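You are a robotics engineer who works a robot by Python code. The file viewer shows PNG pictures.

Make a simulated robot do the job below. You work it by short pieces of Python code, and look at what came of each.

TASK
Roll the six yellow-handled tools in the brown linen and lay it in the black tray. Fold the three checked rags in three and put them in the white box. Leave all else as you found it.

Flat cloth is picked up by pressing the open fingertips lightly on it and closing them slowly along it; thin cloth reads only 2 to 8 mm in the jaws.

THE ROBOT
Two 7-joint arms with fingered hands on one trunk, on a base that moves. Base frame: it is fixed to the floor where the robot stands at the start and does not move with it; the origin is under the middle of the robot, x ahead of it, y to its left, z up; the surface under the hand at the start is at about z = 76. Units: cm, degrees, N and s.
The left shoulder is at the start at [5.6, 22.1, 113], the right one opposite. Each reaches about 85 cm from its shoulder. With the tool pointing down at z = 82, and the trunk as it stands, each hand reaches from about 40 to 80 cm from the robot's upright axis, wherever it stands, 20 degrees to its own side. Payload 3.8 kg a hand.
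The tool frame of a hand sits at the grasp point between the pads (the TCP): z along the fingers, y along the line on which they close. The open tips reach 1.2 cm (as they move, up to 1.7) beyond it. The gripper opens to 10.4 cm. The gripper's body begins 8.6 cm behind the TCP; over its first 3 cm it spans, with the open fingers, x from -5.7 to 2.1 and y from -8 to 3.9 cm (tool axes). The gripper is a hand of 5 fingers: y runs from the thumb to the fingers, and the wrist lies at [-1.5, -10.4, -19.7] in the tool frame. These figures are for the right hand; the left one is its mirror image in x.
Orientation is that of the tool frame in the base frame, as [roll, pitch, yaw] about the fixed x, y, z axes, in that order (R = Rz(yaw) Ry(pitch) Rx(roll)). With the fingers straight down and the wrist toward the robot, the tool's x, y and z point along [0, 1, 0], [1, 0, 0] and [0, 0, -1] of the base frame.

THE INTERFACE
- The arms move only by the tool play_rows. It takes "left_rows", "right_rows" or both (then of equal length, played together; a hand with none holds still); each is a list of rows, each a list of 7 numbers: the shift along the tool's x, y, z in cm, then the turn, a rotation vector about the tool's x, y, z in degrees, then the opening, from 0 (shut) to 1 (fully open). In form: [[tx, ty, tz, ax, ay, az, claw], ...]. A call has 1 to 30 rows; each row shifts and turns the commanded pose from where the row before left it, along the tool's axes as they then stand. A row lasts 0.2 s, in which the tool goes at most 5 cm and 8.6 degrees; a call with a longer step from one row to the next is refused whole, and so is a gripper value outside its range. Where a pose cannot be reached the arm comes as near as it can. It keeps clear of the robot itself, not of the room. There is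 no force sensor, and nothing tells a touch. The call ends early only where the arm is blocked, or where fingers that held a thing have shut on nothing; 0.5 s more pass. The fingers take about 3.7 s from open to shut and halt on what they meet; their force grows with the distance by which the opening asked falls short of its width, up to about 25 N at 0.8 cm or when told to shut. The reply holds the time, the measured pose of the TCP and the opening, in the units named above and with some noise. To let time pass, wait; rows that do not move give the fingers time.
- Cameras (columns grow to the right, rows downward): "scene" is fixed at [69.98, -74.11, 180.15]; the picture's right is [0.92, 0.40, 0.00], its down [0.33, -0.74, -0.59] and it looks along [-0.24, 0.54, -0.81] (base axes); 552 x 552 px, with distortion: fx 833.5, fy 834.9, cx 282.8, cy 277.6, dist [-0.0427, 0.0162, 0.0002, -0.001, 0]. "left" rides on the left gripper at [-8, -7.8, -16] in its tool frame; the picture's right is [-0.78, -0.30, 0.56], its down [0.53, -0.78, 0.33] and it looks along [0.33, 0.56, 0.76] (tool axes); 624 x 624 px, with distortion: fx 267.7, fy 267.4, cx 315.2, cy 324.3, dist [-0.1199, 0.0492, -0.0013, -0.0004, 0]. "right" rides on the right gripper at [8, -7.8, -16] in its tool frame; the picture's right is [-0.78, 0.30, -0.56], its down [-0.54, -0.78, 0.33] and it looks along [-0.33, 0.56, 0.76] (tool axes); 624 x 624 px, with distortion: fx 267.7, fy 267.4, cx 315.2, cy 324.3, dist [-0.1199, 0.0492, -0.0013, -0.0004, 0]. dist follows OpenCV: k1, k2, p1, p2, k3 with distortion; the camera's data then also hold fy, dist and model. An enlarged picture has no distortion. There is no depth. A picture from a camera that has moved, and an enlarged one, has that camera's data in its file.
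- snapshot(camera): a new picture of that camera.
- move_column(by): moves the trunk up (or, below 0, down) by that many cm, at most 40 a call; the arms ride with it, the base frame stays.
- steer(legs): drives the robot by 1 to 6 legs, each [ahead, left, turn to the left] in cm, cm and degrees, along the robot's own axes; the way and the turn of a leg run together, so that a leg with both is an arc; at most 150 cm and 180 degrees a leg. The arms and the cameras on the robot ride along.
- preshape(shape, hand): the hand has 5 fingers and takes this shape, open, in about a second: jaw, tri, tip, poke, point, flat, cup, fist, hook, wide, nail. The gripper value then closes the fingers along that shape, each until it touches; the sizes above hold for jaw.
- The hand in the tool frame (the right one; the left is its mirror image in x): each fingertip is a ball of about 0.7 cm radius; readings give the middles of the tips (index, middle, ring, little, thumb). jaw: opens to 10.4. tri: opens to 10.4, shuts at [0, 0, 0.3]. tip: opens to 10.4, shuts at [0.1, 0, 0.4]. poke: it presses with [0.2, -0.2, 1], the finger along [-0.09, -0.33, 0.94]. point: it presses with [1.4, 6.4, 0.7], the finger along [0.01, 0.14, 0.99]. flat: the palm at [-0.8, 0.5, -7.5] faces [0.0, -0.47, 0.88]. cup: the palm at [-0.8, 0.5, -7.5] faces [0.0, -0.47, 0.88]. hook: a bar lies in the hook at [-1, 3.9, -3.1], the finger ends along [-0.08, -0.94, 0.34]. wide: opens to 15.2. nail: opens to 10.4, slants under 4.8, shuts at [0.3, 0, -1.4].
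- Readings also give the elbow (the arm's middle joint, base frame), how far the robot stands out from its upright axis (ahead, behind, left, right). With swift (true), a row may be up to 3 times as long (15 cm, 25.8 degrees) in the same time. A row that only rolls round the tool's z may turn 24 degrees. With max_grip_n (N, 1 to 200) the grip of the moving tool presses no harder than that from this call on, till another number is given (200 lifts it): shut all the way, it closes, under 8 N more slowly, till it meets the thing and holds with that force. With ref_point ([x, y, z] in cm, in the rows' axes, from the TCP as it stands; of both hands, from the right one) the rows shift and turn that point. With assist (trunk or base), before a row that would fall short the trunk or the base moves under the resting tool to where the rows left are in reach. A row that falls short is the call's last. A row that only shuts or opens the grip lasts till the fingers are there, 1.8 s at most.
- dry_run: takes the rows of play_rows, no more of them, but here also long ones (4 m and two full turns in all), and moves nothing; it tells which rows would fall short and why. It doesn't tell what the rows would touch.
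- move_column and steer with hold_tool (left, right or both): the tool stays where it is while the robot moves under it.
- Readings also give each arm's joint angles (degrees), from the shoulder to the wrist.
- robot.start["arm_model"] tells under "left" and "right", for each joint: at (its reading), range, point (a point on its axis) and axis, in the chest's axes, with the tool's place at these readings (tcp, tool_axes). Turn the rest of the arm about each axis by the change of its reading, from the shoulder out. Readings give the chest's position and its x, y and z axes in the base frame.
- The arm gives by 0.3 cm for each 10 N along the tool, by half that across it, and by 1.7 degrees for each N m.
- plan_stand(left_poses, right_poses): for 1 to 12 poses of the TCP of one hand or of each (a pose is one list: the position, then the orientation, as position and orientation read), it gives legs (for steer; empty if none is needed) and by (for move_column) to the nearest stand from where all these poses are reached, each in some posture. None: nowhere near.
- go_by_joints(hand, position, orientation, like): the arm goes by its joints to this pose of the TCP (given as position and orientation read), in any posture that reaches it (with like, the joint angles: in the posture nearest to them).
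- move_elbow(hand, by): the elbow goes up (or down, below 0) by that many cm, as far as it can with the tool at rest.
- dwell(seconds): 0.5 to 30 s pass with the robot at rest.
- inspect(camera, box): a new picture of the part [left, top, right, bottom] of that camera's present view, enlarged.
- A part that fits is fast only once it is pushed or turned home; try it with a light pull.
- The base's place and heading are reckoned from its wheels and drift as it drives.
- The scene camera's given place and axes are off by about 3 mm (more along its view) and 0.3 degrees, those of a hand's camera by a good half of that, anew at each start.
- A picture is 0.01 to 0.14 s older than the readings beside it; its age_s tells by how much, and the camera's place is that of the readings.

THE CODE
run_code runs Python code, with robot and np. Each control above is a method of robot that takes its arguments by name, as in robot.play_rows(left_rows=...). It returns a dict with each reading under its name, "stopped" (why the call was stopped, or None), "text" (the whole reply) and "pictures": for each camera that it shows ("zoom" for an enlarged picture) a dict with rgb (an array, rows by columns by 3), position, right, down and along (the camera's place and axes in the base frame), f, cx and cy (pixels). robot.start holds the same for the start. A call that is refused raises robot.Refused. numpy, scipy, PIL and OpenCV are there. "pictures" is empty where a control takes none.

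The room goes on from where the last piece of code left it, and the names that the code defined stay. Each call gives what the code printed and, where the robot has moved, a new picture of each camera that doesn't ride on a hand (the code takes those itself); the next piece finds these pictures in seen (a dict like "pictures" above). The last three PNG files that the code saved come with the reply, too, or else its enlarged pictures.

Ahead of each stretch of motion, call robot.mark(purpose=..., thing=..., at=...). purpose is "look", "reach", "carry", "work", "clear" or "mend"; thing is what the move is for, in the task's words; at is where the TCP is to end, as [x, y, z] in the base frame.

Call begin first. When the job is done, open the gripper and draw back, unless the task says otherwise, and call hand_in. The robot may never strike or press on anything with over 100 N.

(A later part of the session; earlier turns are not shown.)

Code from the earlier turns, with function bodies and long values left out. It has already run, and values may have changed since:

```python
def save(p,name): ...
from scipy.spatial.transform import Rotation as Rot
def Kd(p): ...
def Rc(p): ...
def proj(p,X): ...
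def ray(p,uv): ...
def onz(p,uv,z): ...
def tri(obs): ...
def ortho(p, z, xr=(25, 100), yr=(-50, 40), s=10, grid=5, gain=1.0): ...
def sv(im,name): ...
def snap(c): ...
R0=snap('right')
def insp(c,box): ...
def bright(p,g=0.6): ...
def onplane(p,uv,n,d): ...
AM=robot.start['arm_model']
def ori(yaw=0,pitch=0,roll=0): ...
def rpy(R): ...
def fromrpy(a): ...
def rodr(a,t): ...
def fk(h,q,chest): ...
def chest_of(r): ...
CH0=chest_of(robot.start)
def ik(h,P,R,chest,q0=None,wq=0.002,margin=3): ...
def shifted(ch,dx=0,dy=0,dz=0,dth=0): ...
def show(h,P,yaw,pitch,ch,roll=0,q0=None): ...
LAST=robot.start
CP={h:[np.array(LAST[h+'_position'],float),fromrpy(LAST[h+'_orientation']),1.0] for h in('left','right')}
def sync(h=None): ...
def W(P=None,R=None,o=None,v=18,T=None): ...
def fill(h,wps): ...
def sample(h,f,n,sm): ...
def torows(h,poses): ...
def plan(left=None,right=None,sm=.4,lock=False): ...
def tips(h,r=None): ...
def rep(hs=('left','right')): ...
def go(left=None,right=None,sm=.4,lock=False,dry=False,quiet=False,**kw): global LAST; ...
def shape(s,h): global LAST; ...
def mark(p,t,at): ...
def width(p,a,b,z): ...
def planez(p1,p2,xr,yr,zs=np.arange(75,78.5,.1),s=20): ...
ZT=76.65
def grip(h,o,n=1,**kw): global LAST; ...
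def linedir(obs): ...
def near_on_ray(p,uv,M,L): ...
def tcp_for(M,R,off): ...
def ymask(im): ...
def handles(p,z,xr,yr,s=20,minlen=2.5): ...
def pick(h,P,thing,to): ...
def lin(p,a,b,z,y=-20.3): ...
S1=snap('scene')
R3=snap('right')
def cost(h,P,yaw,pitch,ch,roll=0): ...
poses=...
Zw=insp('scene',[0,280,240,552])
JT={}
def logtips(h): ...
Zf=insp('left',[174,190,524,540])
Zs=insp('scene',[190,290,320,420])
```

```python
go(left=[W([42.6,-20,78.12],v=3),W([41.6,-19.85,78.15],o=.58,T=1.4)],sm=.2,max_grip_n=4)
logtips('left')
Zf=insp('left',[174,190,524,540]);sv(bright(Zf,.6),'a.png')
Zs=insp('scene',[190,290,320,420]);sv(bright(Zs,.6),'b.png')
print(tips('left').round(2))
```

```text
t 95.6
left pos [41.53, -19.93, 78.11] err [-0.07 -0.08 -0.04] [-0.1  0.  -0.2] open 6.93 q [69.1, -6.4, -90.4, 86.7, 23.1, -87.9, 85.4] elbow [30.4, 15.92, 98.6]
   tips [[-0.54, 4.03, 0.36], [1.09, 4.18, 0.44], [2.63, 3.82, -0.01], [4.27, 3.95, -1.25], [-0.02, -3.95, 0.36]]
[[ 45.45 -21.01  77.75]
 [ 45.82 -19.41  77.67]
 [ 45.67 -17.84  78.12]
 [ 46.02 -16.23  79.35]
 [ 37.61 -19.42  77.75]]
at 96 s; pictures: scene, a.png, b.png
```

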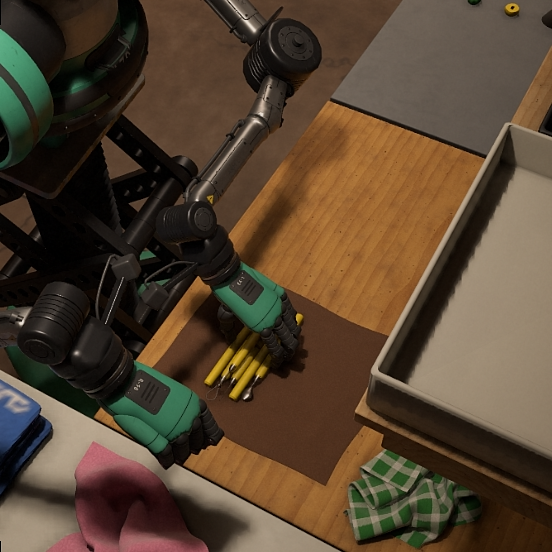

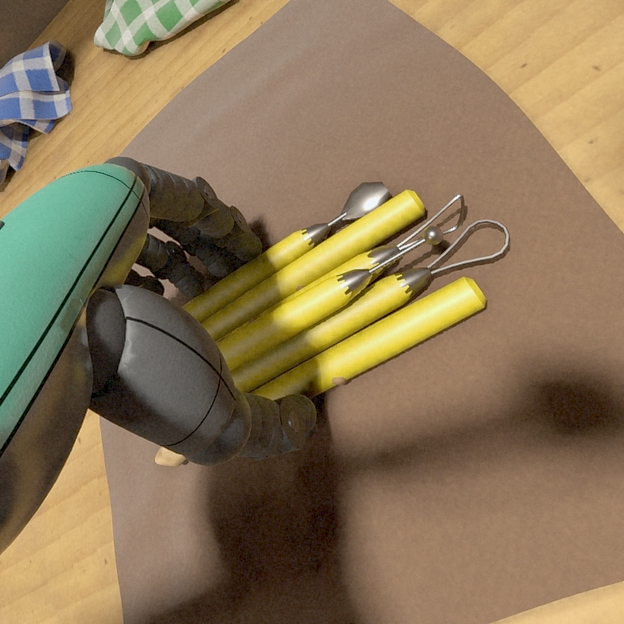

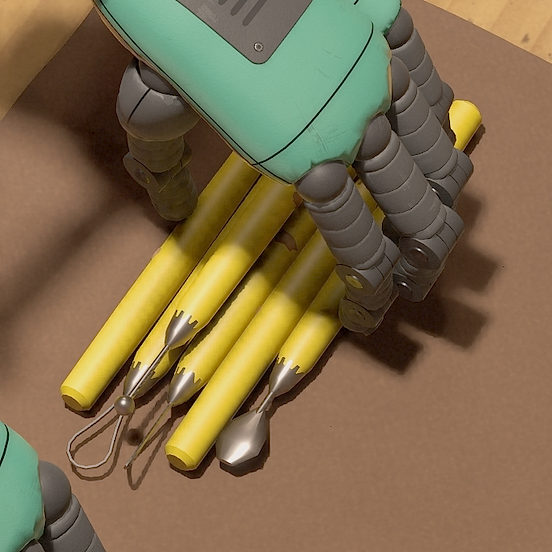

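```python
def tcp_thumb(Th,R,o,h='left',z=.36): # TCP so that the thumb tip is at Th, opening o (fraction)
    return np.array(Th,float)-R@np.array([0,-(o*10.4/2+.7),z])
Th=np.array([37.7,-19.4,77.72])
Ra_=ori(-7.5,9);Rb_=ori(-7.5,13)
go(left=[W(tcp_thumb(Th,Ra_,.58),Ra_,.54,T=.8),W(tcp_thumb(Th,Rb_,.45),Rb_,.42,T=1.2)],sm=.2,max_grip_n=4)
Zf=insp('left',[174,190,524,540]);sv(bright(Zf,.6),'a.png')
Zs=insp('scene',[190,290,320,420]);sv(bright(Zs,.6),'b.png')
print(tips('left').round(2))
```

```text
t 99.0
left pos [40.41, -19.81, 78.67] err [-0.15 -0.03 -0.08] [ 0.1  0.3 -0.2] open 4.35 q [63.5, -5.4, -93.2, 93.2, 4.8, -92.5, 88.9] elbow [28.9, 16.4, 95.99]
   tips [[-0.61, 2.95, 0.42], [1.13, 2.96, 0.39], [2.7, 2.98, -0.08], [4.24, 3.21, -1.17], [-0.01, -3.02, 0.29]]
[[ 43.27 -20.81  78.91]
 [ 43.51 -19.09  78.94]
 [ 43.64 -17.52  79.41]
 [ 43.83 -16.    80.52]
 [ 37.55 -19.43  77.72]]
at 99 s; pictures: scene, a.png, b.png
```

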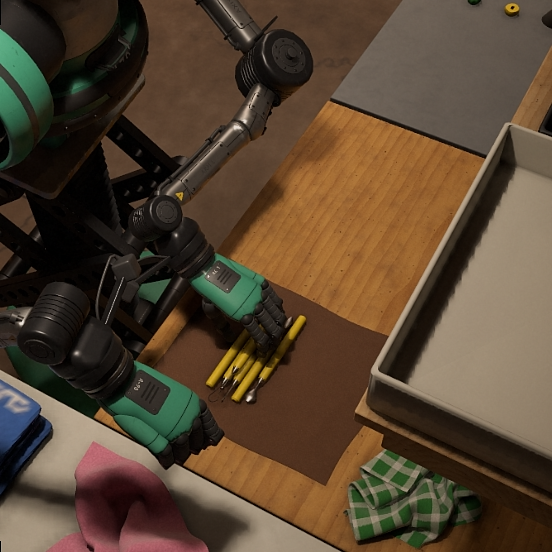

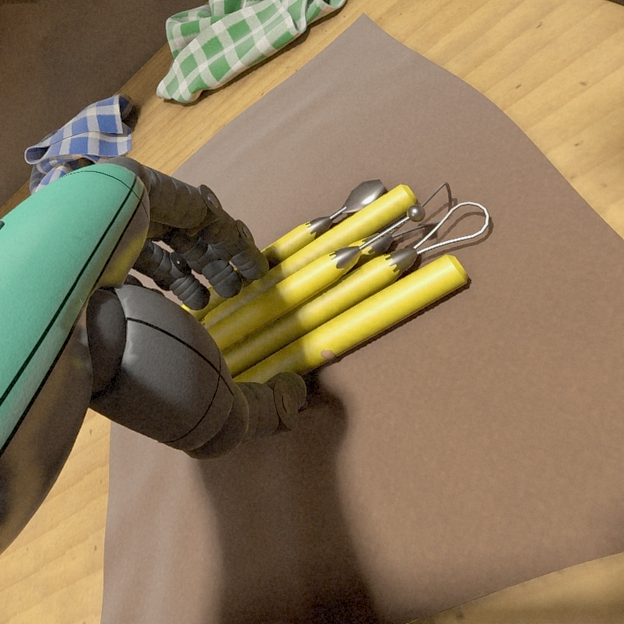

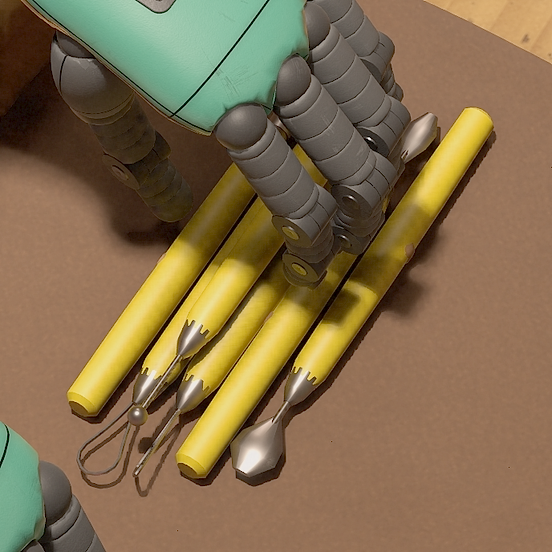

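```python
mark('reach','brown linen (near corners)',[31.5,-28.5,77.5])
go(left=[W(CP['left'][0]+[0,0,4],v=8),W([38,-7.5,85],ori(-18),.32)],right=[W([39,-29.5,87],ori(6))],max_grip_n=200)
shape('jaw','right')
def steer(legs,hold=None):
    global LAST
    LAST=robot.steer(legs=legs,**({'hold_tool':hold} if hold else {}));sync()
    print(LAST['stopped'],LAST['robot x, y, heading'],LAST['chest position'],LAST['stands out']);rep()
steer([[-6,-0.8,-15]],'both')
```

```text
t 101.3
left pos [37.87, -7.54, 84.95] err [-0.13 -0.04 -0.05] [-0.   0.2 -0. ] open 3.18 q [66.4, 19.9, -80.1, 123.2, 26.3, -95.0, 72.7] elbow [29.81, 29.31, 98.0]
   tips [[-0.6, 2.48, 0.41], [1.02, 2.36, 0.43], [2.7, 2.5, -0.02], [4.35, 2.68, -1.15], [0.01, -2.5, 0.34]]
right pos [39.07, -29.51, 87.0] err [ 0.07 -0.01  0.  ] [ 0.  -0.1 -0.1] open 2.34 q [-20.1, 57.3, 24.0, 142.0, 48.1, -73.2, 27.5] elbow [0.71, -47.3, 98.7]
   tips [[0.24, 1.83, -1.33], [-0.99, -0.38, -4.67], [-2.54, -0.68, -5.56], [-3.63, -0.85, -6.27], [0.2, -2.04, -1.47]]
right jaw 9.6 [[0.52, 5.54, 0.39], [-1.11, 5.6, 0.32], [-2.7, 5.16, 0.14], [-4.29, 4.76, -1.43], [0.08, -5.79, 0.23]]
None [-5.9, -0.33, -14.7] [-4.24, -0.44, 113.61] [59.0, 37.0, 44.0, 50.0]
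left pos [38.07, -7.61, 84.96] err [0. 0. 0.] [0. 0. 0.] open 3.18 q [64.2, 38.0, -72.2, 125.9, 29.0, -91.6, 73.7] elbow [29.5, 29.69, 99.61]
   tips [[-0.6, 2.48, 0.41], [1.02, 2.36, 0.43], [2.7, 2.5, -0.02], [4.35, 2.68, -1.15], [0.01, -2.5, 0.34]]
right pos [39.16, -29.6, 87.01] err [0. 0. 0.] [0. 0. 0.] open 10.29 q [38.3, 45.2, -29.8, 118.5, 43.7, -79.1, 22.2] elbow [1.0, -45.19, 95.3]
   tips [[0.61, 5.46, 0.39], [-1.1, 5.92, 0.43], [-2.73, 6.01, 0.01], [-4.31, 5.57, -1.74], [0.05, -5.94, 0.28]]
at 105 s; pictures: scene
```

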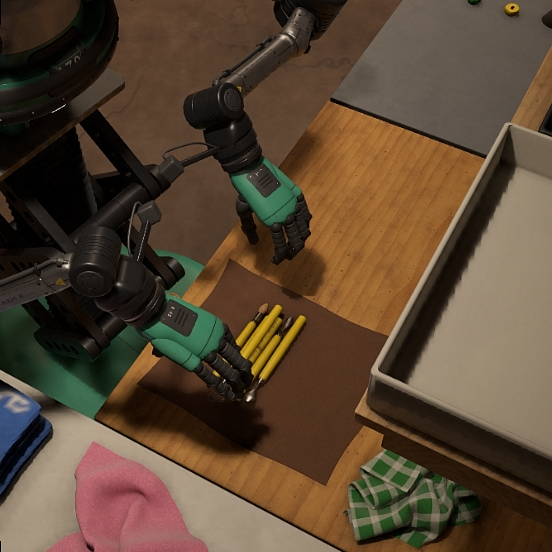

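```python
L4=snap('left');R4=snap('right');S4=snap('scene')
def trio(ps,z,xr,yr,s=14,grid=2,gain=1.5,name='a.png'):
    sv(np.concatenate([ortho(p,z,xr,yr,s,grid,gain) for p in ps],1),name)
trio([L4,R4,S4],ZT+.1,(24,64),(-38,-2))
sv(np.concatenate([bright(L4,.7),bright(R4,.7)],1),'b.png')
```

```text
at 105 s; pictures: a.png, b.png
```

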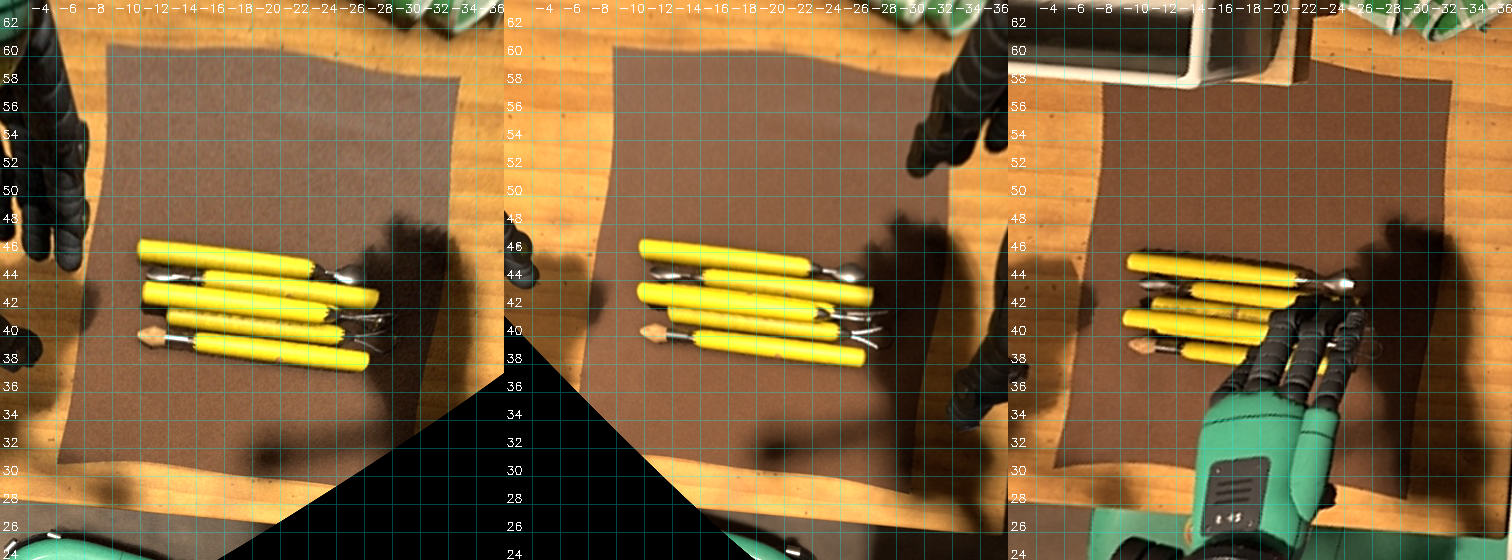

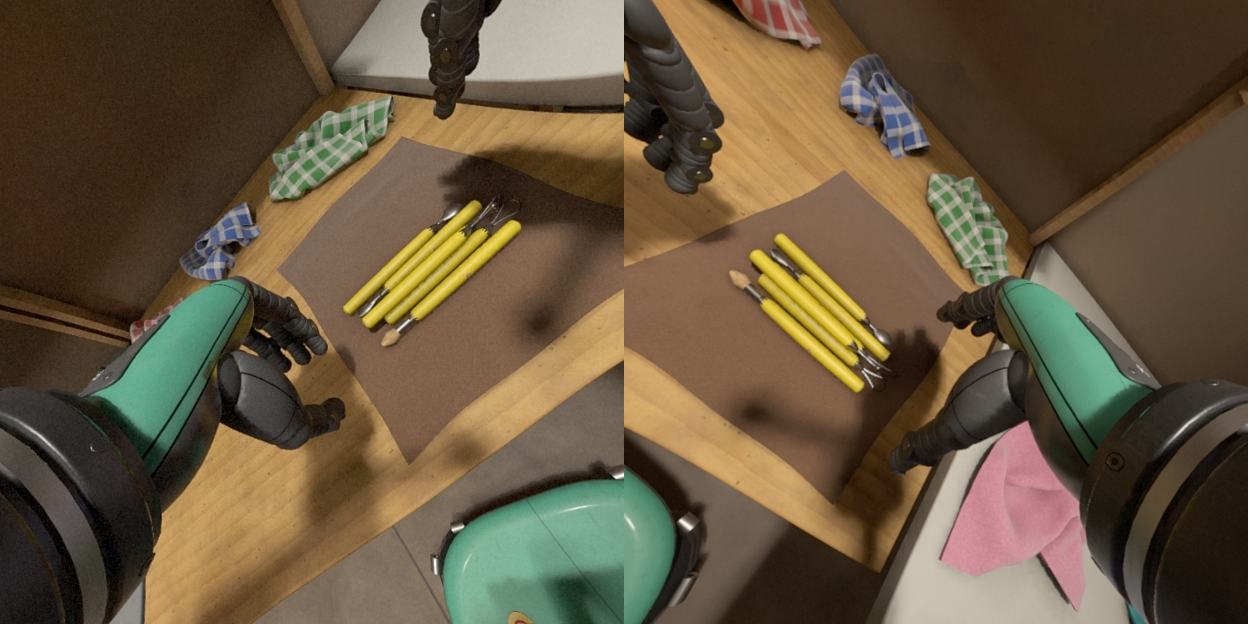

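```python
RLn=ori(-18,.5);RRn=ori(6,.5)
PLn=np.array([34.2,-8.9,77.9]);PRn=np.array([32.25,-28.55,77.9])
go(left=[W(PLn+[0,0,2.5],RLn,.32),W(PLn,v=4)],right=[W(PRn+[0,0,2.5],RRn,.32),W(PRn,v=4)],lock=True)
print(tips('left').round(2)[[0,1,4]],tips('right').round(2)[[0,1,4]])
go(left=[W(PLn-[0,0,.4],v=2)],right=[W(PRn-[0,0,.4],v=2)],sm=0)
print(tips('left').round(2)[[0,1,4]],tips('right').round(2)[[0,1,4]])
def hz(box=(200,220,480,500),g=.6,name='a.png'):
    a=insp('left',[624-box[2],box[1],624-box[0],box[3]]);b=insp('right',list(box))
    sv(np.concatenate([bright(a,g),bright(b,g)],1),name);return a,b
ZLa,ZRa=hz()
```

```text
t 109.3
left pos [34.25, -8.89, 77.97] err [0.05 0.01 0.07] [ 0.1  0.2 -0.3] open 3.18 q [57.9, 34.9, -80.9, 124.1, 16.8, -89.1, 80.0] elbow [27.9, 28.58, 96.39]
   tips [[-0.6, 2.48, 0.41], [1.02, 2.36, 0.43], [2.7, 2.5, -0.02], [4.35, 2.68, -1.15], [0.01, -2.5, 0.34]]
right pos [32.27, -28.56, 77.9] err [ 0.02 -0.01  0.  ] [ 0.1  0.2 -0.2] open 3.21 q [16.5, 53.7, -28.7, 127.1, 33.7, -64.2, 27.9] elbow [-7.39, -46.01, 95.0]
   tips [[0.6, 2.35, 0.34], [-1.04, 2.28, 0.38], [-2.7, 2.39, -0.1], [-4.32, 2.62, -1.26], [0.01, -2.44, 0.28]]
[[ 36.42 -10.24  77.57]
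 [ 36.81  -8.66  77.55]
 [ 31.88  -8.1   77.62]] [[ 34.55 -27.72  77.57]
 [ 34.65 -29.36  77.53]
 [ 29.84 -28.8   77.61]]
t 109.9
left pos [34.23, -8.89, 77.53] err [0.03 0.01 0.03] [ 0.1  0.3 -0.3] open 3.18 q [57.6, 34.9, -81.2, 123.7, 16.3, -88.6, 80.0] elbow [27.78, 28.59, 96.2]
   tips [[-0.6, 2.48, 0.41], [1.02, 2.36, 0.43], [2.7, 2.5, -0.02], [4.35, 2.68, -1.15], [0.01, -2.5, 0.34]]
right pos [32.26, -28.58, 77.51] err [ 0.01 -0.03  0.01] [ 0.1  0.2 -0.2] open 3.21 q [16.2, 53.5, -28.9, 126.7, 33.3, -63.7, 27.8] elbow [-7.39, -45.99, 94.89]
   tips [[0.6, 2.35, 0.34], [-1.04, 2.28, 0.38], [-2.7, 2.39, -0.1], [-4.32, 2.62, -1.26], [0.01, -2.44, 0.28]]
[[ 36.4  -10.24  77.13]
 [ 36.79  -8.66  77.11]
 [ 31.86  -8.1   77.18]] [[ 34.54 -27.74  77.18]
 [ 34.64 -29.38  77.14]
 [ 29.83 -28.82  77.22]]
at 110 s; pictures: scene, a.png
```

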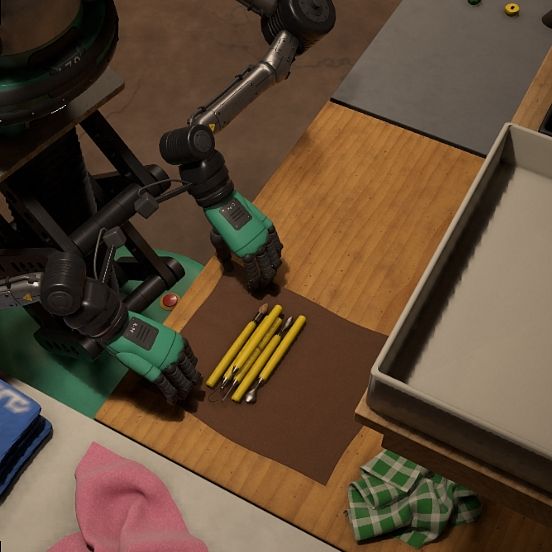

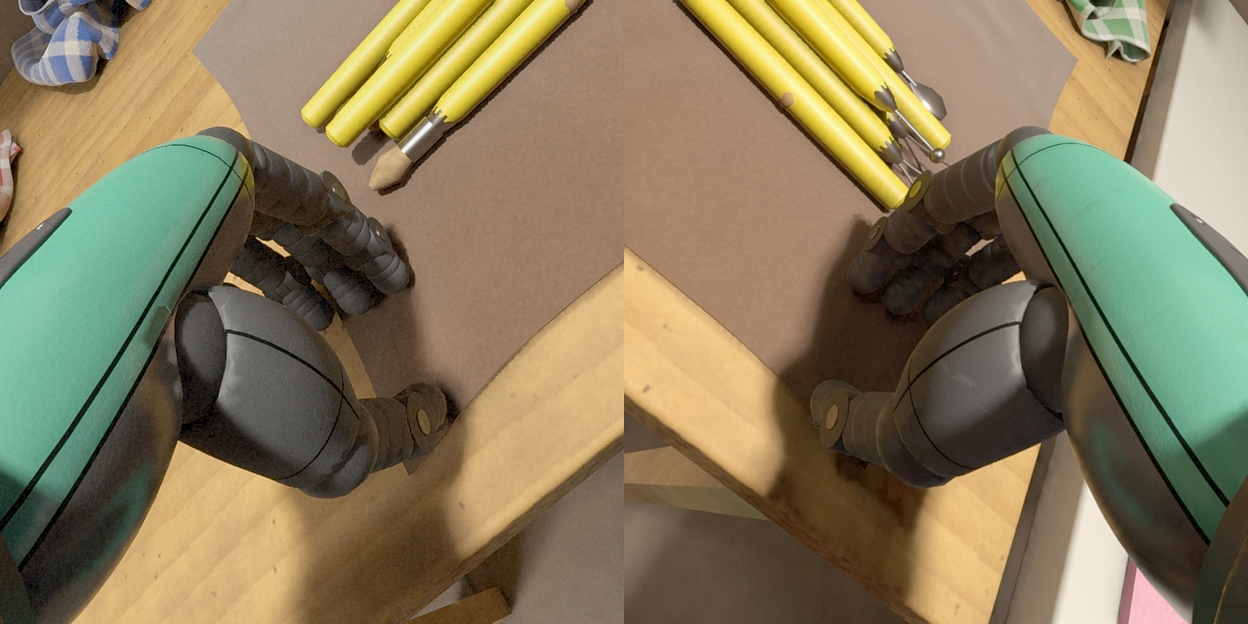

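```python
go(left=[W(PLn-[0,0,.7],v=2)],right=[W(PRn-[0,0,.7],v=2)],sm=0)
print(tips('left').round(2)[[0,1,4]],tips('right').round(2)[[0,1,4]])
ZLb,ZRb=hz()
```

```text
t 110.5
left pos [34.25, -8.94, 77.48] err [ 0.05 -0.04  0.28] [-0.1  0.  -0.3] open 3.21 q [57.4, 34.8, -81.3, 123.5, 15.9, -88.4, 80.2] elbow [27.78, 28.59, 96.2]
   tips [[-0.56, 2.33, 0.33], [1.02, 2.36, 0.43], [2.7, 2.5, -0.02], [4.35, 2.68, -1.15], [0.01, -2.5, 0.34]]
right pos [32.27, -28.56, 77.46] err [ 0.02 -0.01  0.26] [-0.   0.2 -0.2] open 3.21 q [16.3, 53.4, -29.0, 126.5, 33.2, -63.6, 27.7] elbow [-7.4, -45.92, 94.79]
   tips [[0.6, 2.35, 0.34], [-1.04, 2.28, 0.38], [-2.7, 2.39, -0.1], [-4.32, 2.62, -1.26], [0.01, -2.44, 0.28]]
[[ 36.29 -10.2   77.17]
 [ 36.81  -8.71  77.07]
 [ 31.88  -8.15  77.12]] [[ 34.55 -27.73  77.13]
 [ 34.65 -29.36  77.09]
 [ 29.84 -28.8   77.17]]
at 111 s; pictures: scene, a.png
```

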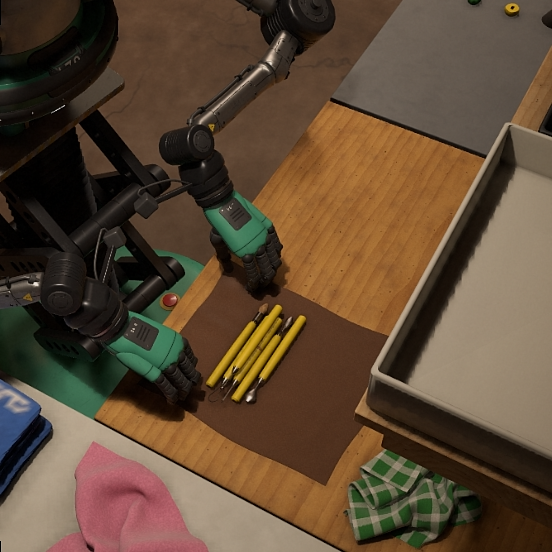

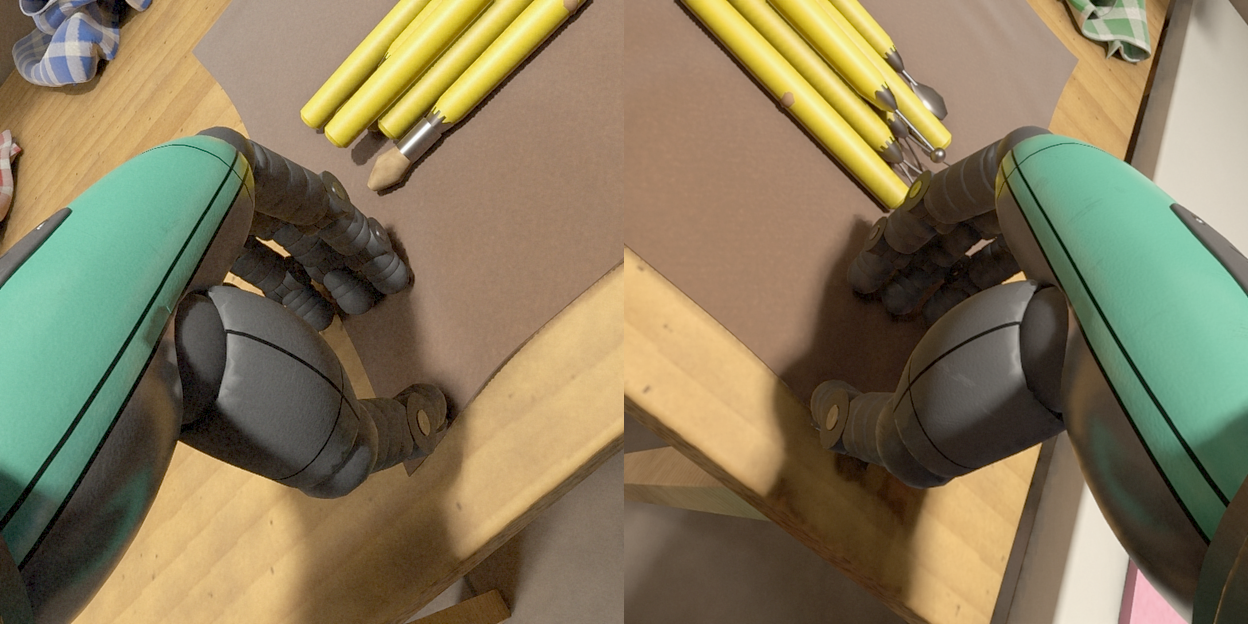

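```python
ZC=77.33
mark('work','brown linen (pinch the near edge and turn it over the tools)',[40,-29,80])
PLc=PLn+RLn[:,1]*1.5;PRc=PRn+RRn[:,1]*1.5;PLc[2]=PRc[2]=ZC
go(left=[W(PLc,o=0,T=2.4)],right=[W(PRc,o=0,T=2.4)],sm=0)
grip(['left','right'],0,2)
ZLb,ZRb=hz()
```

```text
t 113.5
left pos [35.7, -9.39, 77.42] err [ 0.07 -0.03  0.09] [-0.  -0.  -0.3] open 0.42 q [58.0, 34.2, -80.3, 121.0, 17.0, -87.0, 78.7] elbow [27.99, 28.2, 96.28]
   tips [[-0.48, 0.84, 0.33], [1.15, 0.64, 0.2], [2.79, 0.34, 0.01], [4.27, 0.66, -1.13], [-0.17, -0.29, 0.1]]
right pos [33.79, -28.35, 77.52] err [0.05 0.04 0.19] [-0.   0.1 -0.2] open 0.0 q [19.4, 50.7, -30.4, 123.9, 33.2, -64.9, 26.4] elbow [-6.01, -45.3, 94.0]
   tips [[0.72, 0.6, 0.5], [-1.16, 0.41, 0.51], [-2.86, 0.06, -0.02], [-4.37, 0.24, -1.15], [0.02, -0.41, 0.44]]
left pos [35.66, -9.45, 77.47] err [ 0.03 -0.09  0.14] [-0.1  0.  -0.3] open 0.09 q [58.0, 34.2, -80.2, 121.0, 17.0, -87.0, 78.7] elbow [27.99, 28.2, 96.28]
   tips [[-0.01, 1.08, 0.43], [1.16, 0.34, 0.22], [2.69, 0.21, -0.03], [4.26, 0.4, -1.23], [-0.06, -0.27, 0.07]]
right pos [33.77, -28.4, 77.43] err [ 0.03 -0.01  0.1 ] [-0.   0.1 -0.2] open 0.0 q [19.3, 50.7, -30.4, 123.8, 33.1, -64.7, 26.4] elbow [-6.09, -45.3, 94.01]
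   tips [[0.77, 0.31, 0.4], [-1.11, 0.25, 0.42], [-2.86, 0.02, 0.01], [-4.18, 0.17, -1.12], [-0.13, 0.37, 0.22]]
at 116 s; pictures: scene, a.png
```

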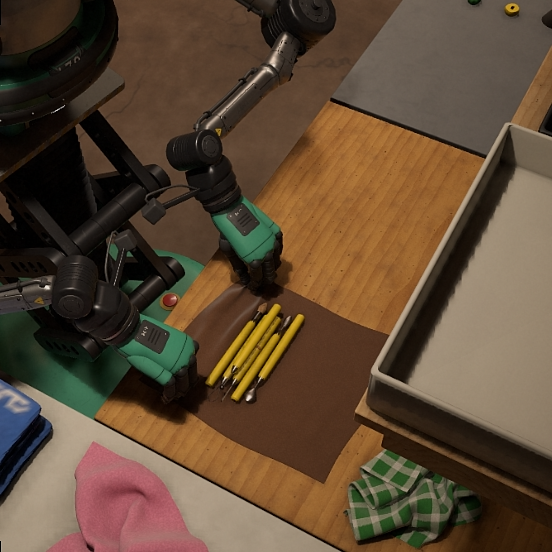

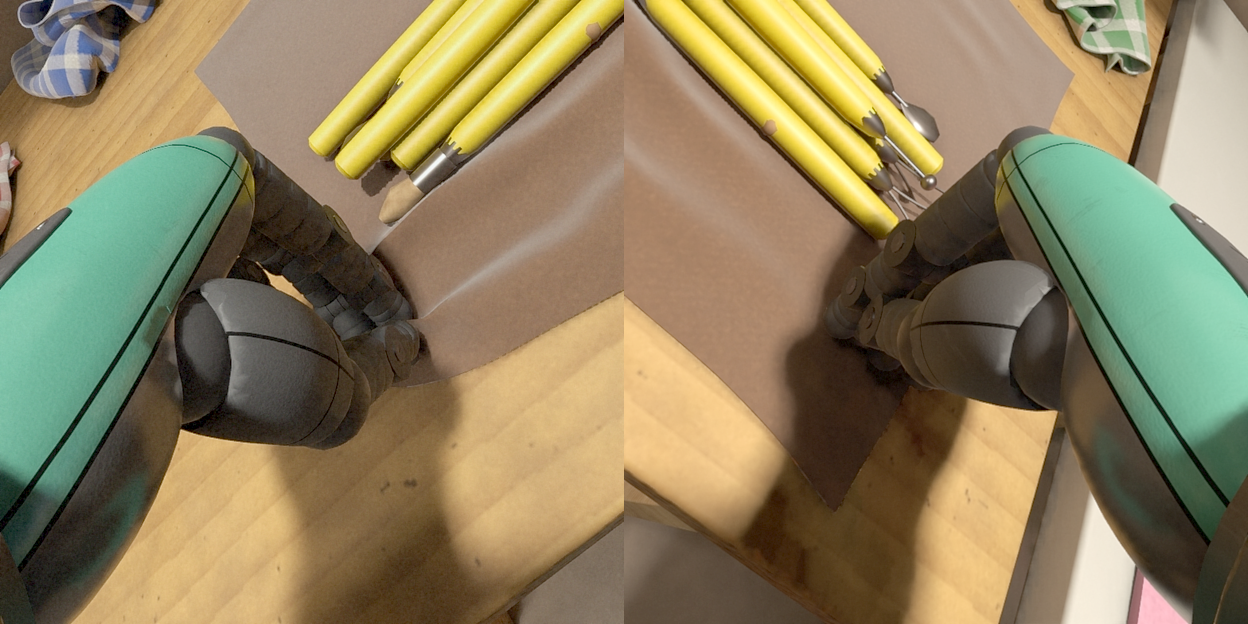

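```python
Zs=insp('scene',[150,230,330,410]);sv(bright(Zs,.5),'b.png')
R5=snap('right');L5=snap('left');sv(np.concatenate([bright(L5,.6),bright(R5,.6)],1),'a.png')
Zr=insp('right',[0,150,160,310]);sv(bright(Zr,.5),'c.png')
```

```text
at 120 s; pictures: b.png, a.png, c.png
```

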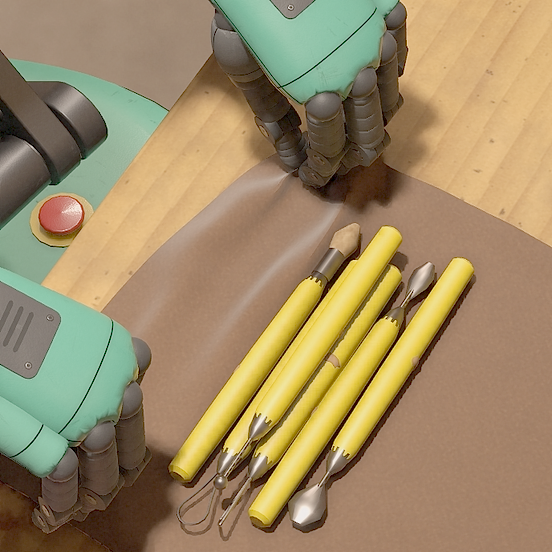

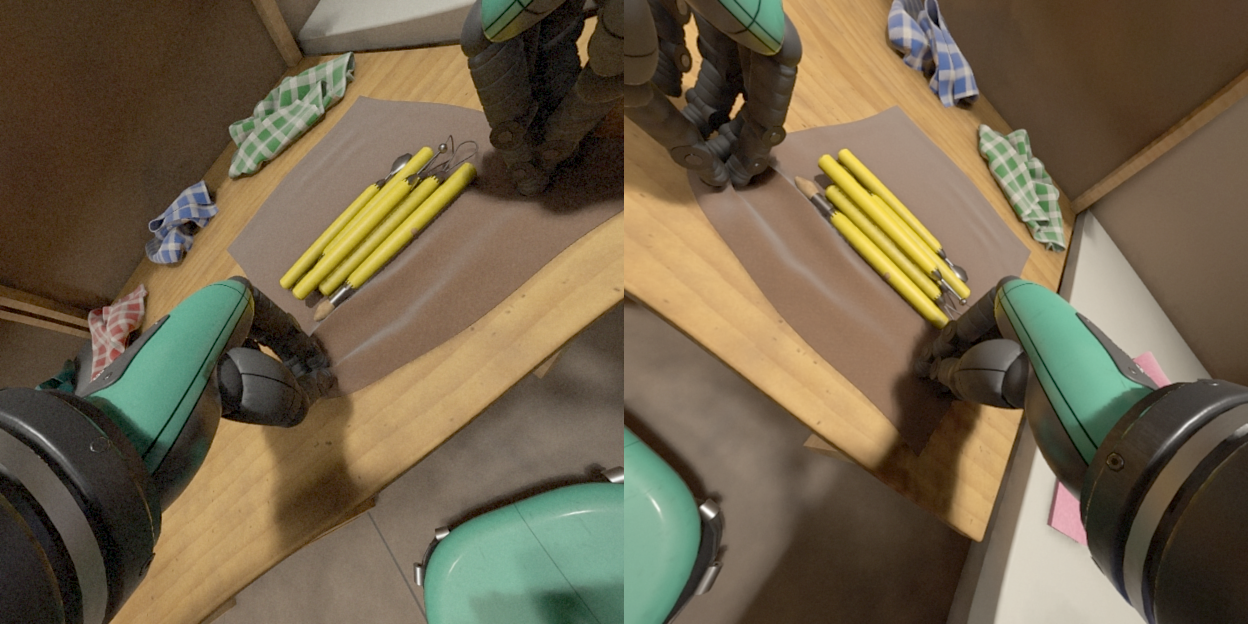

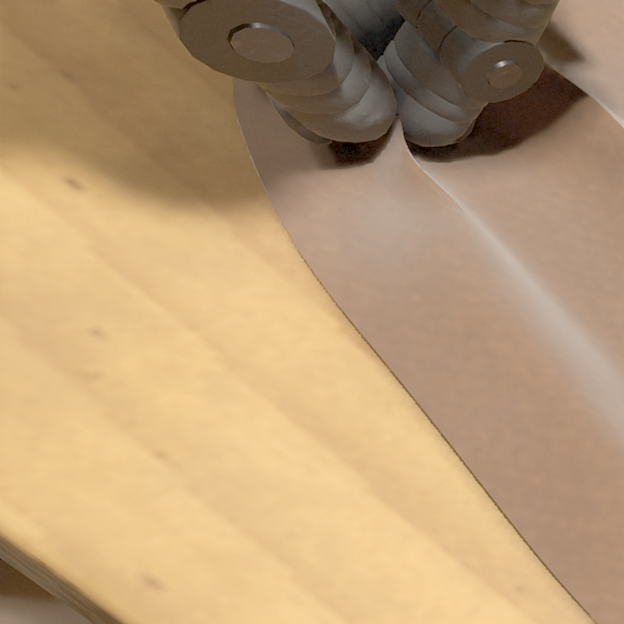

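```python
c=onz(R5,(298,455),ZT+.1);print('corner',c)
mark('mend','brown linen (pinch the near right corner again)',PRn)
RRn=ori(6,1.8);PRn=np.array([c[0]+3.75,c[1]+2.3,77.15])
go(right=[W(CP['right'][0]+[0,0,.8],v=4),W(PRn+[0,0,.9],RRn,.35),W(PRn,v=3)],sm=.2)
print(tips('right').round(2)[[0,1,4]])
go(right=[W(PRn+RRn[:,1]*[1,1,0]*.55,o=.2,T=1.2)],sm=0)
ZLb,ZRb=hz()
```

```text
corner [ 28.66550083 -30.38678014  76.75      ]
t 123.3
right pos [32.45, -28.06, 77.44] err [0.03 0.03 0.29] [-0.1 -0.2 -0.2] open 3.6 q [15.2, 52.9, -29.0, 127.2, 30.9, -62.3, 28.5] elbow [-7.69, -45.71, 94.49]
   tips [[0.56, 2.55, 0.39], [-1.09, 2.53, 0.42], [-2.75, 2.62, 0.0], [-4.35, 2.68, -1.14], [0.02, -2.53, 0.13]]
[[ 34.94 -27.24  77.14]
 [ 35.09 -28.89  77.11]
 [ 29.94 -28.3   77.22]]
t 125.5
right pos [32.96, -28.02, 77.25] err [-0.    0.01  0.1 ] [-0.1 -0.2 -0.2] open 1.8 q [16.2, 51.9, -29.6, 126.1, 30.8, -62.5, 28.0] elbow [-7.22, -45.39, 94.22]
   tips [[0.59, 1.17, 0.21], [-1.13, 1.43, 0.21], [-2.75, 1.32, 0.05], [-4.35, 1.56, -1.24], [0.06, -0.46, -0.12]]
at 126 s; pictures: scene, a.png
```

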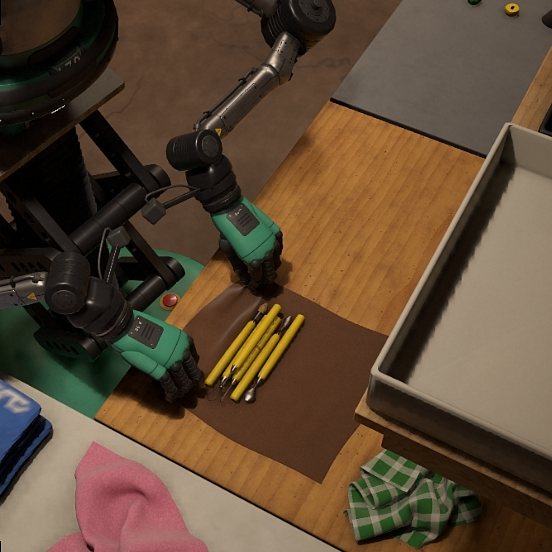

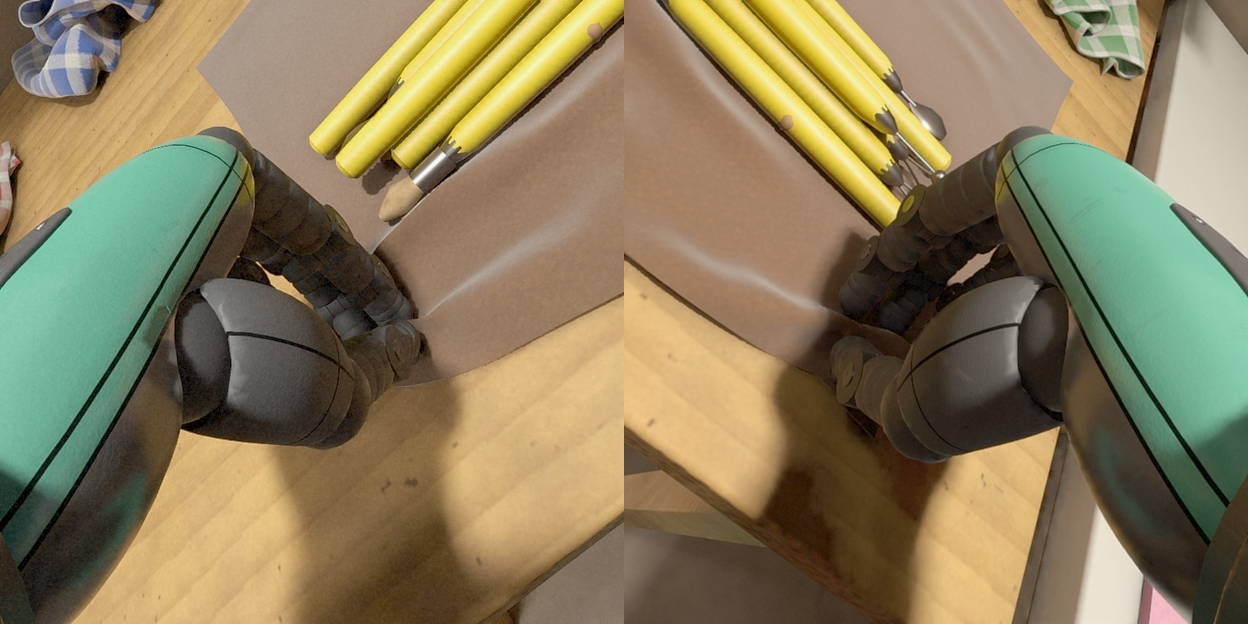

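```python
go(right=[W(CP['right'][0]+RRn[:,1]*[1,1,0]*.5,o=0,T=1.2)],sm=0,quiet=True)
grip('right',0,2)
mark('work','brown linen (turn the near edge over the tools)',[40,-29,80])
go(left=[W(CP['left'][0]+[.8,0,2.5],v=4)],right=[W(CP['right'][0]+[.8,0,2.7],v=4)],lock=True,sm=.2)
ZLb,ZRb=hz()
```

```text
right pos [33.45, -28.01, 77.34] err [-0.01 -0.03  0.19] [-0.1 -0.3 -0.2] open 0.45 q [17.1, 51.1, -30.0, 125.3, 30.8, -62.8, 27.6] elbow [-6.92, -45.32, 94.0]
   tips [[0.72, 1.04, 0.33], [-1.1, 0.68, 0.21], [-2.8, 0.46, -0.04], [-4.15, 0.65, -1.22], [0.05, -0.05, 0.05]]
t 130.2
left pos [36.49, -9.42, 79.92] err [ 0.06 -0.06  0.09] [ 0.   0.1 -0.3] open 0.09 q [59.8, 34.3, -77.5, 122.3, 20.3, -89.1, 76.9] elbow [28.6, 28.2, 97.1]
   tips [[-0.21, 1.04, 0.38], [1.16, 0.34, 0.22], [2.69, 0.21, -0.03], [4.26, 0.4, -1.23], [-0.06, -0.27, 0.07]]
right pos [34.26, -27.97, 79.91] err [0.   0.01 0.06] [ 0.  -0.1 -0.2] open 0.15 q [20.8, 50.6, -29.2, 126.3, 33.8, -67.1, 27.2] elbow [-5.6, -45.39, 94.18]
   tips [[0.49, 1.08, 0.47], [-1.11, 0.62, 0.34], [-2.81, 0.41, 0.0], [-4.19, 0.45, -1.16], [0.0, -0.02, -0.03]]
at 130 s; pictures: scene, a.png
```

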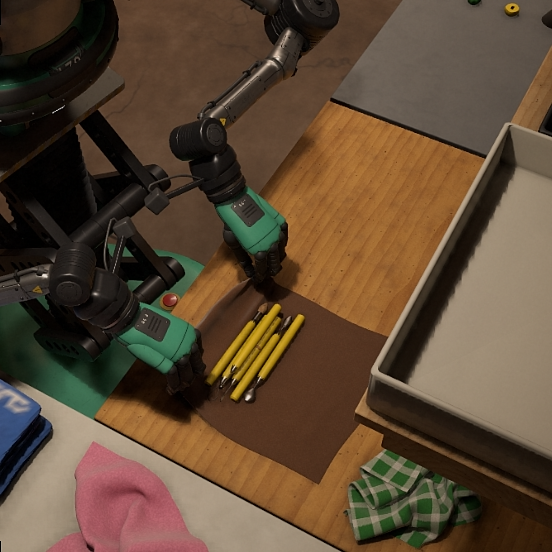

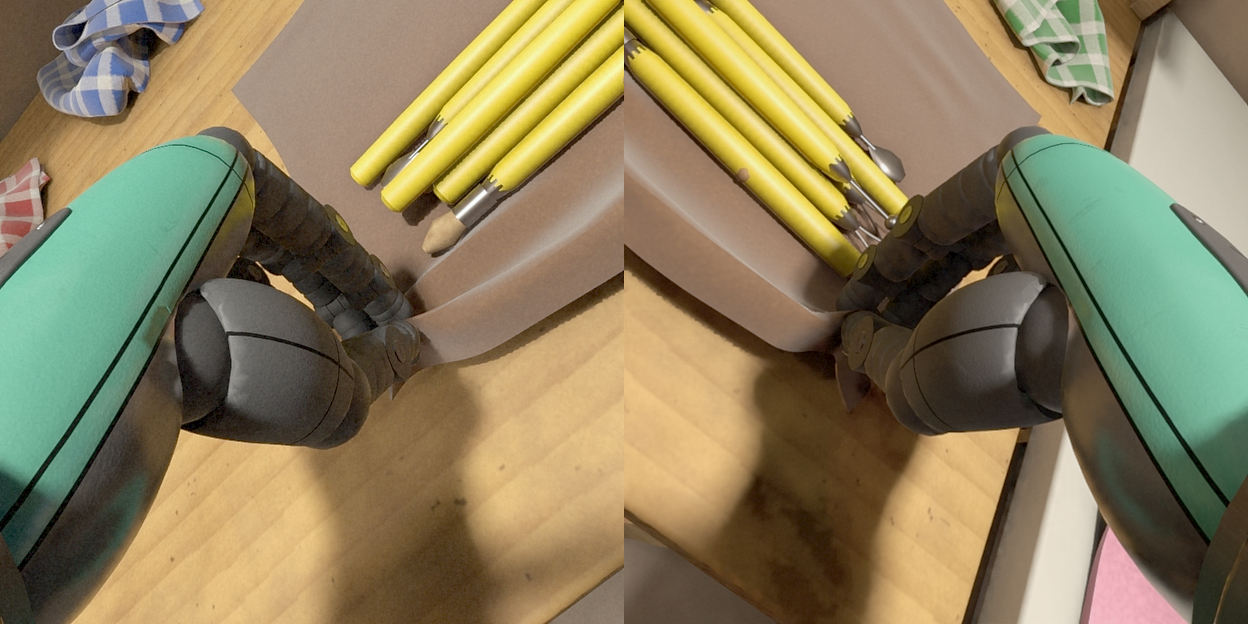

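```python
def tilt(yaw,ang,about=-6):
    # hand with a given yaw, then pitched about the cloth's cross axis
    ax=np.array([-np.sin(np.radians(about)),np.cos(np.radians(about)),0])
    return Rot.from_rotvec(-ax*np.radians(ang)).as_matrix()@ori(yaw)
wl=[W([39.6,-9.6,81.8],tilt(-18,-15),v=5),W([42.2,-9.9,81.3],tilt(-18,-28),v=5),W([43.3,-10.0,80.4],tilt(-18,-35),v=5)]
wr=[W([37.1,-28.5,81.5],tilt(6,-15),v=5),W([39.5,-28.8,81.1],tilt(6,-28),v=5),W([40.6,-29.0,80.4],tilt(6,-35),v=5)]
go(left=wl,right=wr,lock=True,dry=True)
go(left=wl,right=wr,lock=True)
ZLb,ZRb=hz((120,180,480,540))
Zs=insp('scene',[170,250,350,430]);sv(bright(Zs,.5),'b.png')
```

```text
10 rows; every row is in reach
left fingertips at the last pose, as now bent (base frame): [[43.8, -10.5, 79.6], [43.8, -9.1, 80.0], [44.2, -7.5, 80.0], [45.5, -6.1, 80.7], [43.1, -10.1, 80.5]]
right fingertips at the last pose, as now bent (base frame): [[41.2, -28.3, 79.6], [41.0, -30.0, 79.8], [41.1, -31.7, 79.9], [42.0, -33.1, 80.7], [40.6, -29.0, 80.5]]
t 132.7
left pos [43.37, -10.03, 80.49] err [ 0.07 -0.03  0.09] [ 0.  -0.  -0.1] open 0.09 q [67.6, 22.9, -63.6, 82.7, 61.8, -90.7, 50.4] elbow [31.21, 22.09, 99.5]
   tips [[-0.21, 0.98, 0.51], [1.08, 0.49, 0.18], [2.69, 0.21, -0.03], [4.26, 0.4, -1.23], [-0.03, -0.21, 0.04]]
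right pos [40.65, -28.97, 80.44] err [0.05 0.03 0.04] [-0.2 -0.2 -0.1] open 0.15 q [56.5, 26.1, -40.3, 79.0, 52.5, -100.0, 12.7] elbow [11.61, -39.19, 96.3]
   tips [[0.51, 1.09, 0.5], [-1.09, 0.69, 0.27], [-2.83, 0.31, 0.0], [-4.19, 0.45, -1.16], [-0.05, 0.12, 0.05]]
at 133 s; pictures: scene, a.png, b.png
```

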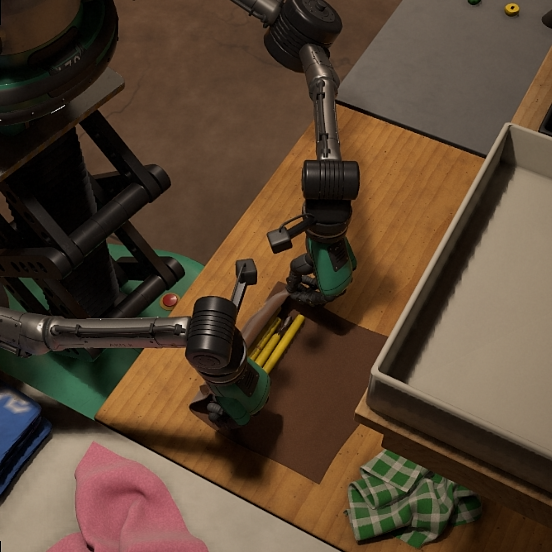

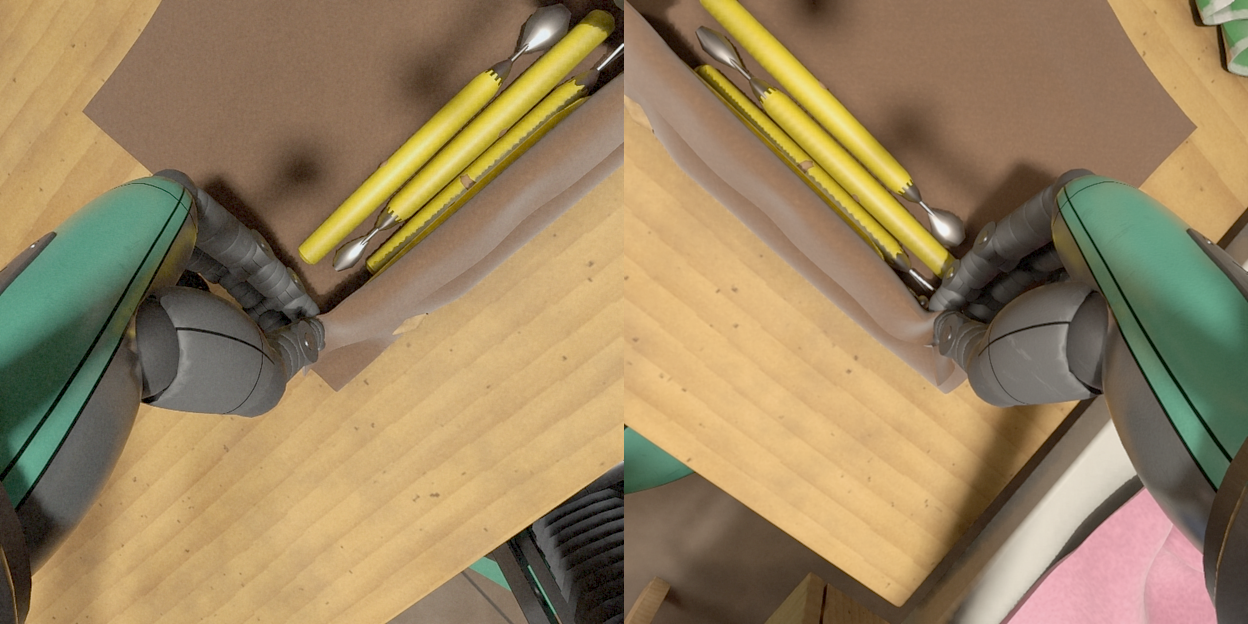

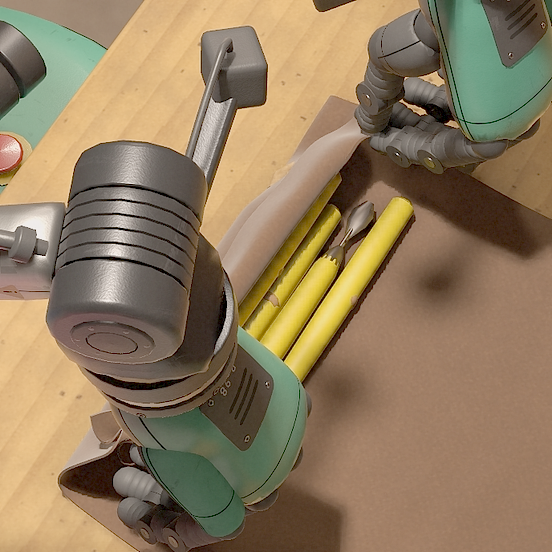

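```python
L5=snap('left');R5=snap('right');S5=snap('scene')
trio([L5,R5,S5],77.5,(30,52),(-36,-4),16,2,1.6)
```

```text
at 133 s; pictures: a.png
```

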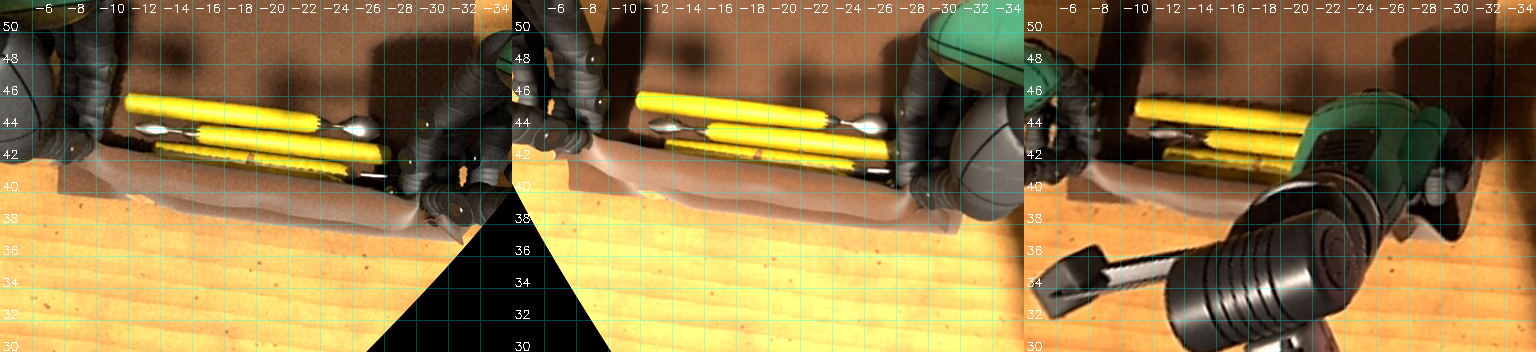

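```python
wl=[W([45.6,-9.9,80.2],tilt(-18,-50),v=3)]
wr=[W([43.2,-29.6,80.2],tilt(6,-50),v=3)]
go(left=wl,right=wr,lock=True,dry=True)
go(left=wl,right=wr,lock=True)
ZLb,ZRb=hz((120,180,480,540))
L5=snap('left');R5=snap('right');S5=snap('scene')
trio([L5,R5,S5],77.5,(30,52),(-36,-4),16,2,1.6,'b.png')
```

```text
7 rows; every row is in reach
left fingertips at the last pose, as now bent (base frame): [[45.8, -10.4, 79.2], [46.1, -9.0, 79.6], [46.4, -7.4, 79.7], [47.8, -6.0, 80.1], [45.5, -10.0, 80.4]]
right fingertips at the last pose, as now bent (base frame): [[43.5, -28.9, 79.2], [43.5, -30.5, 79.4], [43.5, -32.3, 79.6], [44.6, -33.7, 80.0], [43.3, -29.6, 80.2]]
t 134.7
left pos [45.71, -9.98, 80.25] err [ 0.11 -0.08  0.05] [-0.2 -0.2 -0.2] open 0.09 q [72.4, 12.4, -61.1, 55.2, 70.6, -96.1, 36.6] elbow [31.91, 16.6, 101.2]
   tips [[-0.21, 0.98, 0.51], [1.08, 0.49, 0.18], [2.69, 0.21, -0.03], [4.26, 0.4, -1.23], [-0.03, -0.21, 0.04]]
right pos [43.23, -29.51, 80.2] err [0.03 0.09 0.  ] [-0.2 -0.2 -0. ] open 0.12 q [71.6, 11.7, -44.6, 41.9, 52.9, -104.2, 1.3] elbow [18.48, -33.58, 101.42]
   tips [[0.51, 1.09, 0.5], [-0.97, 0.69, 0.38], [-2.83, 0.31, 0.0], [-4.19, 0.45, -1.16], [0.08, 0.12, 0.07]]
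at 135 s; pictures: scene, a.png, b.png
```

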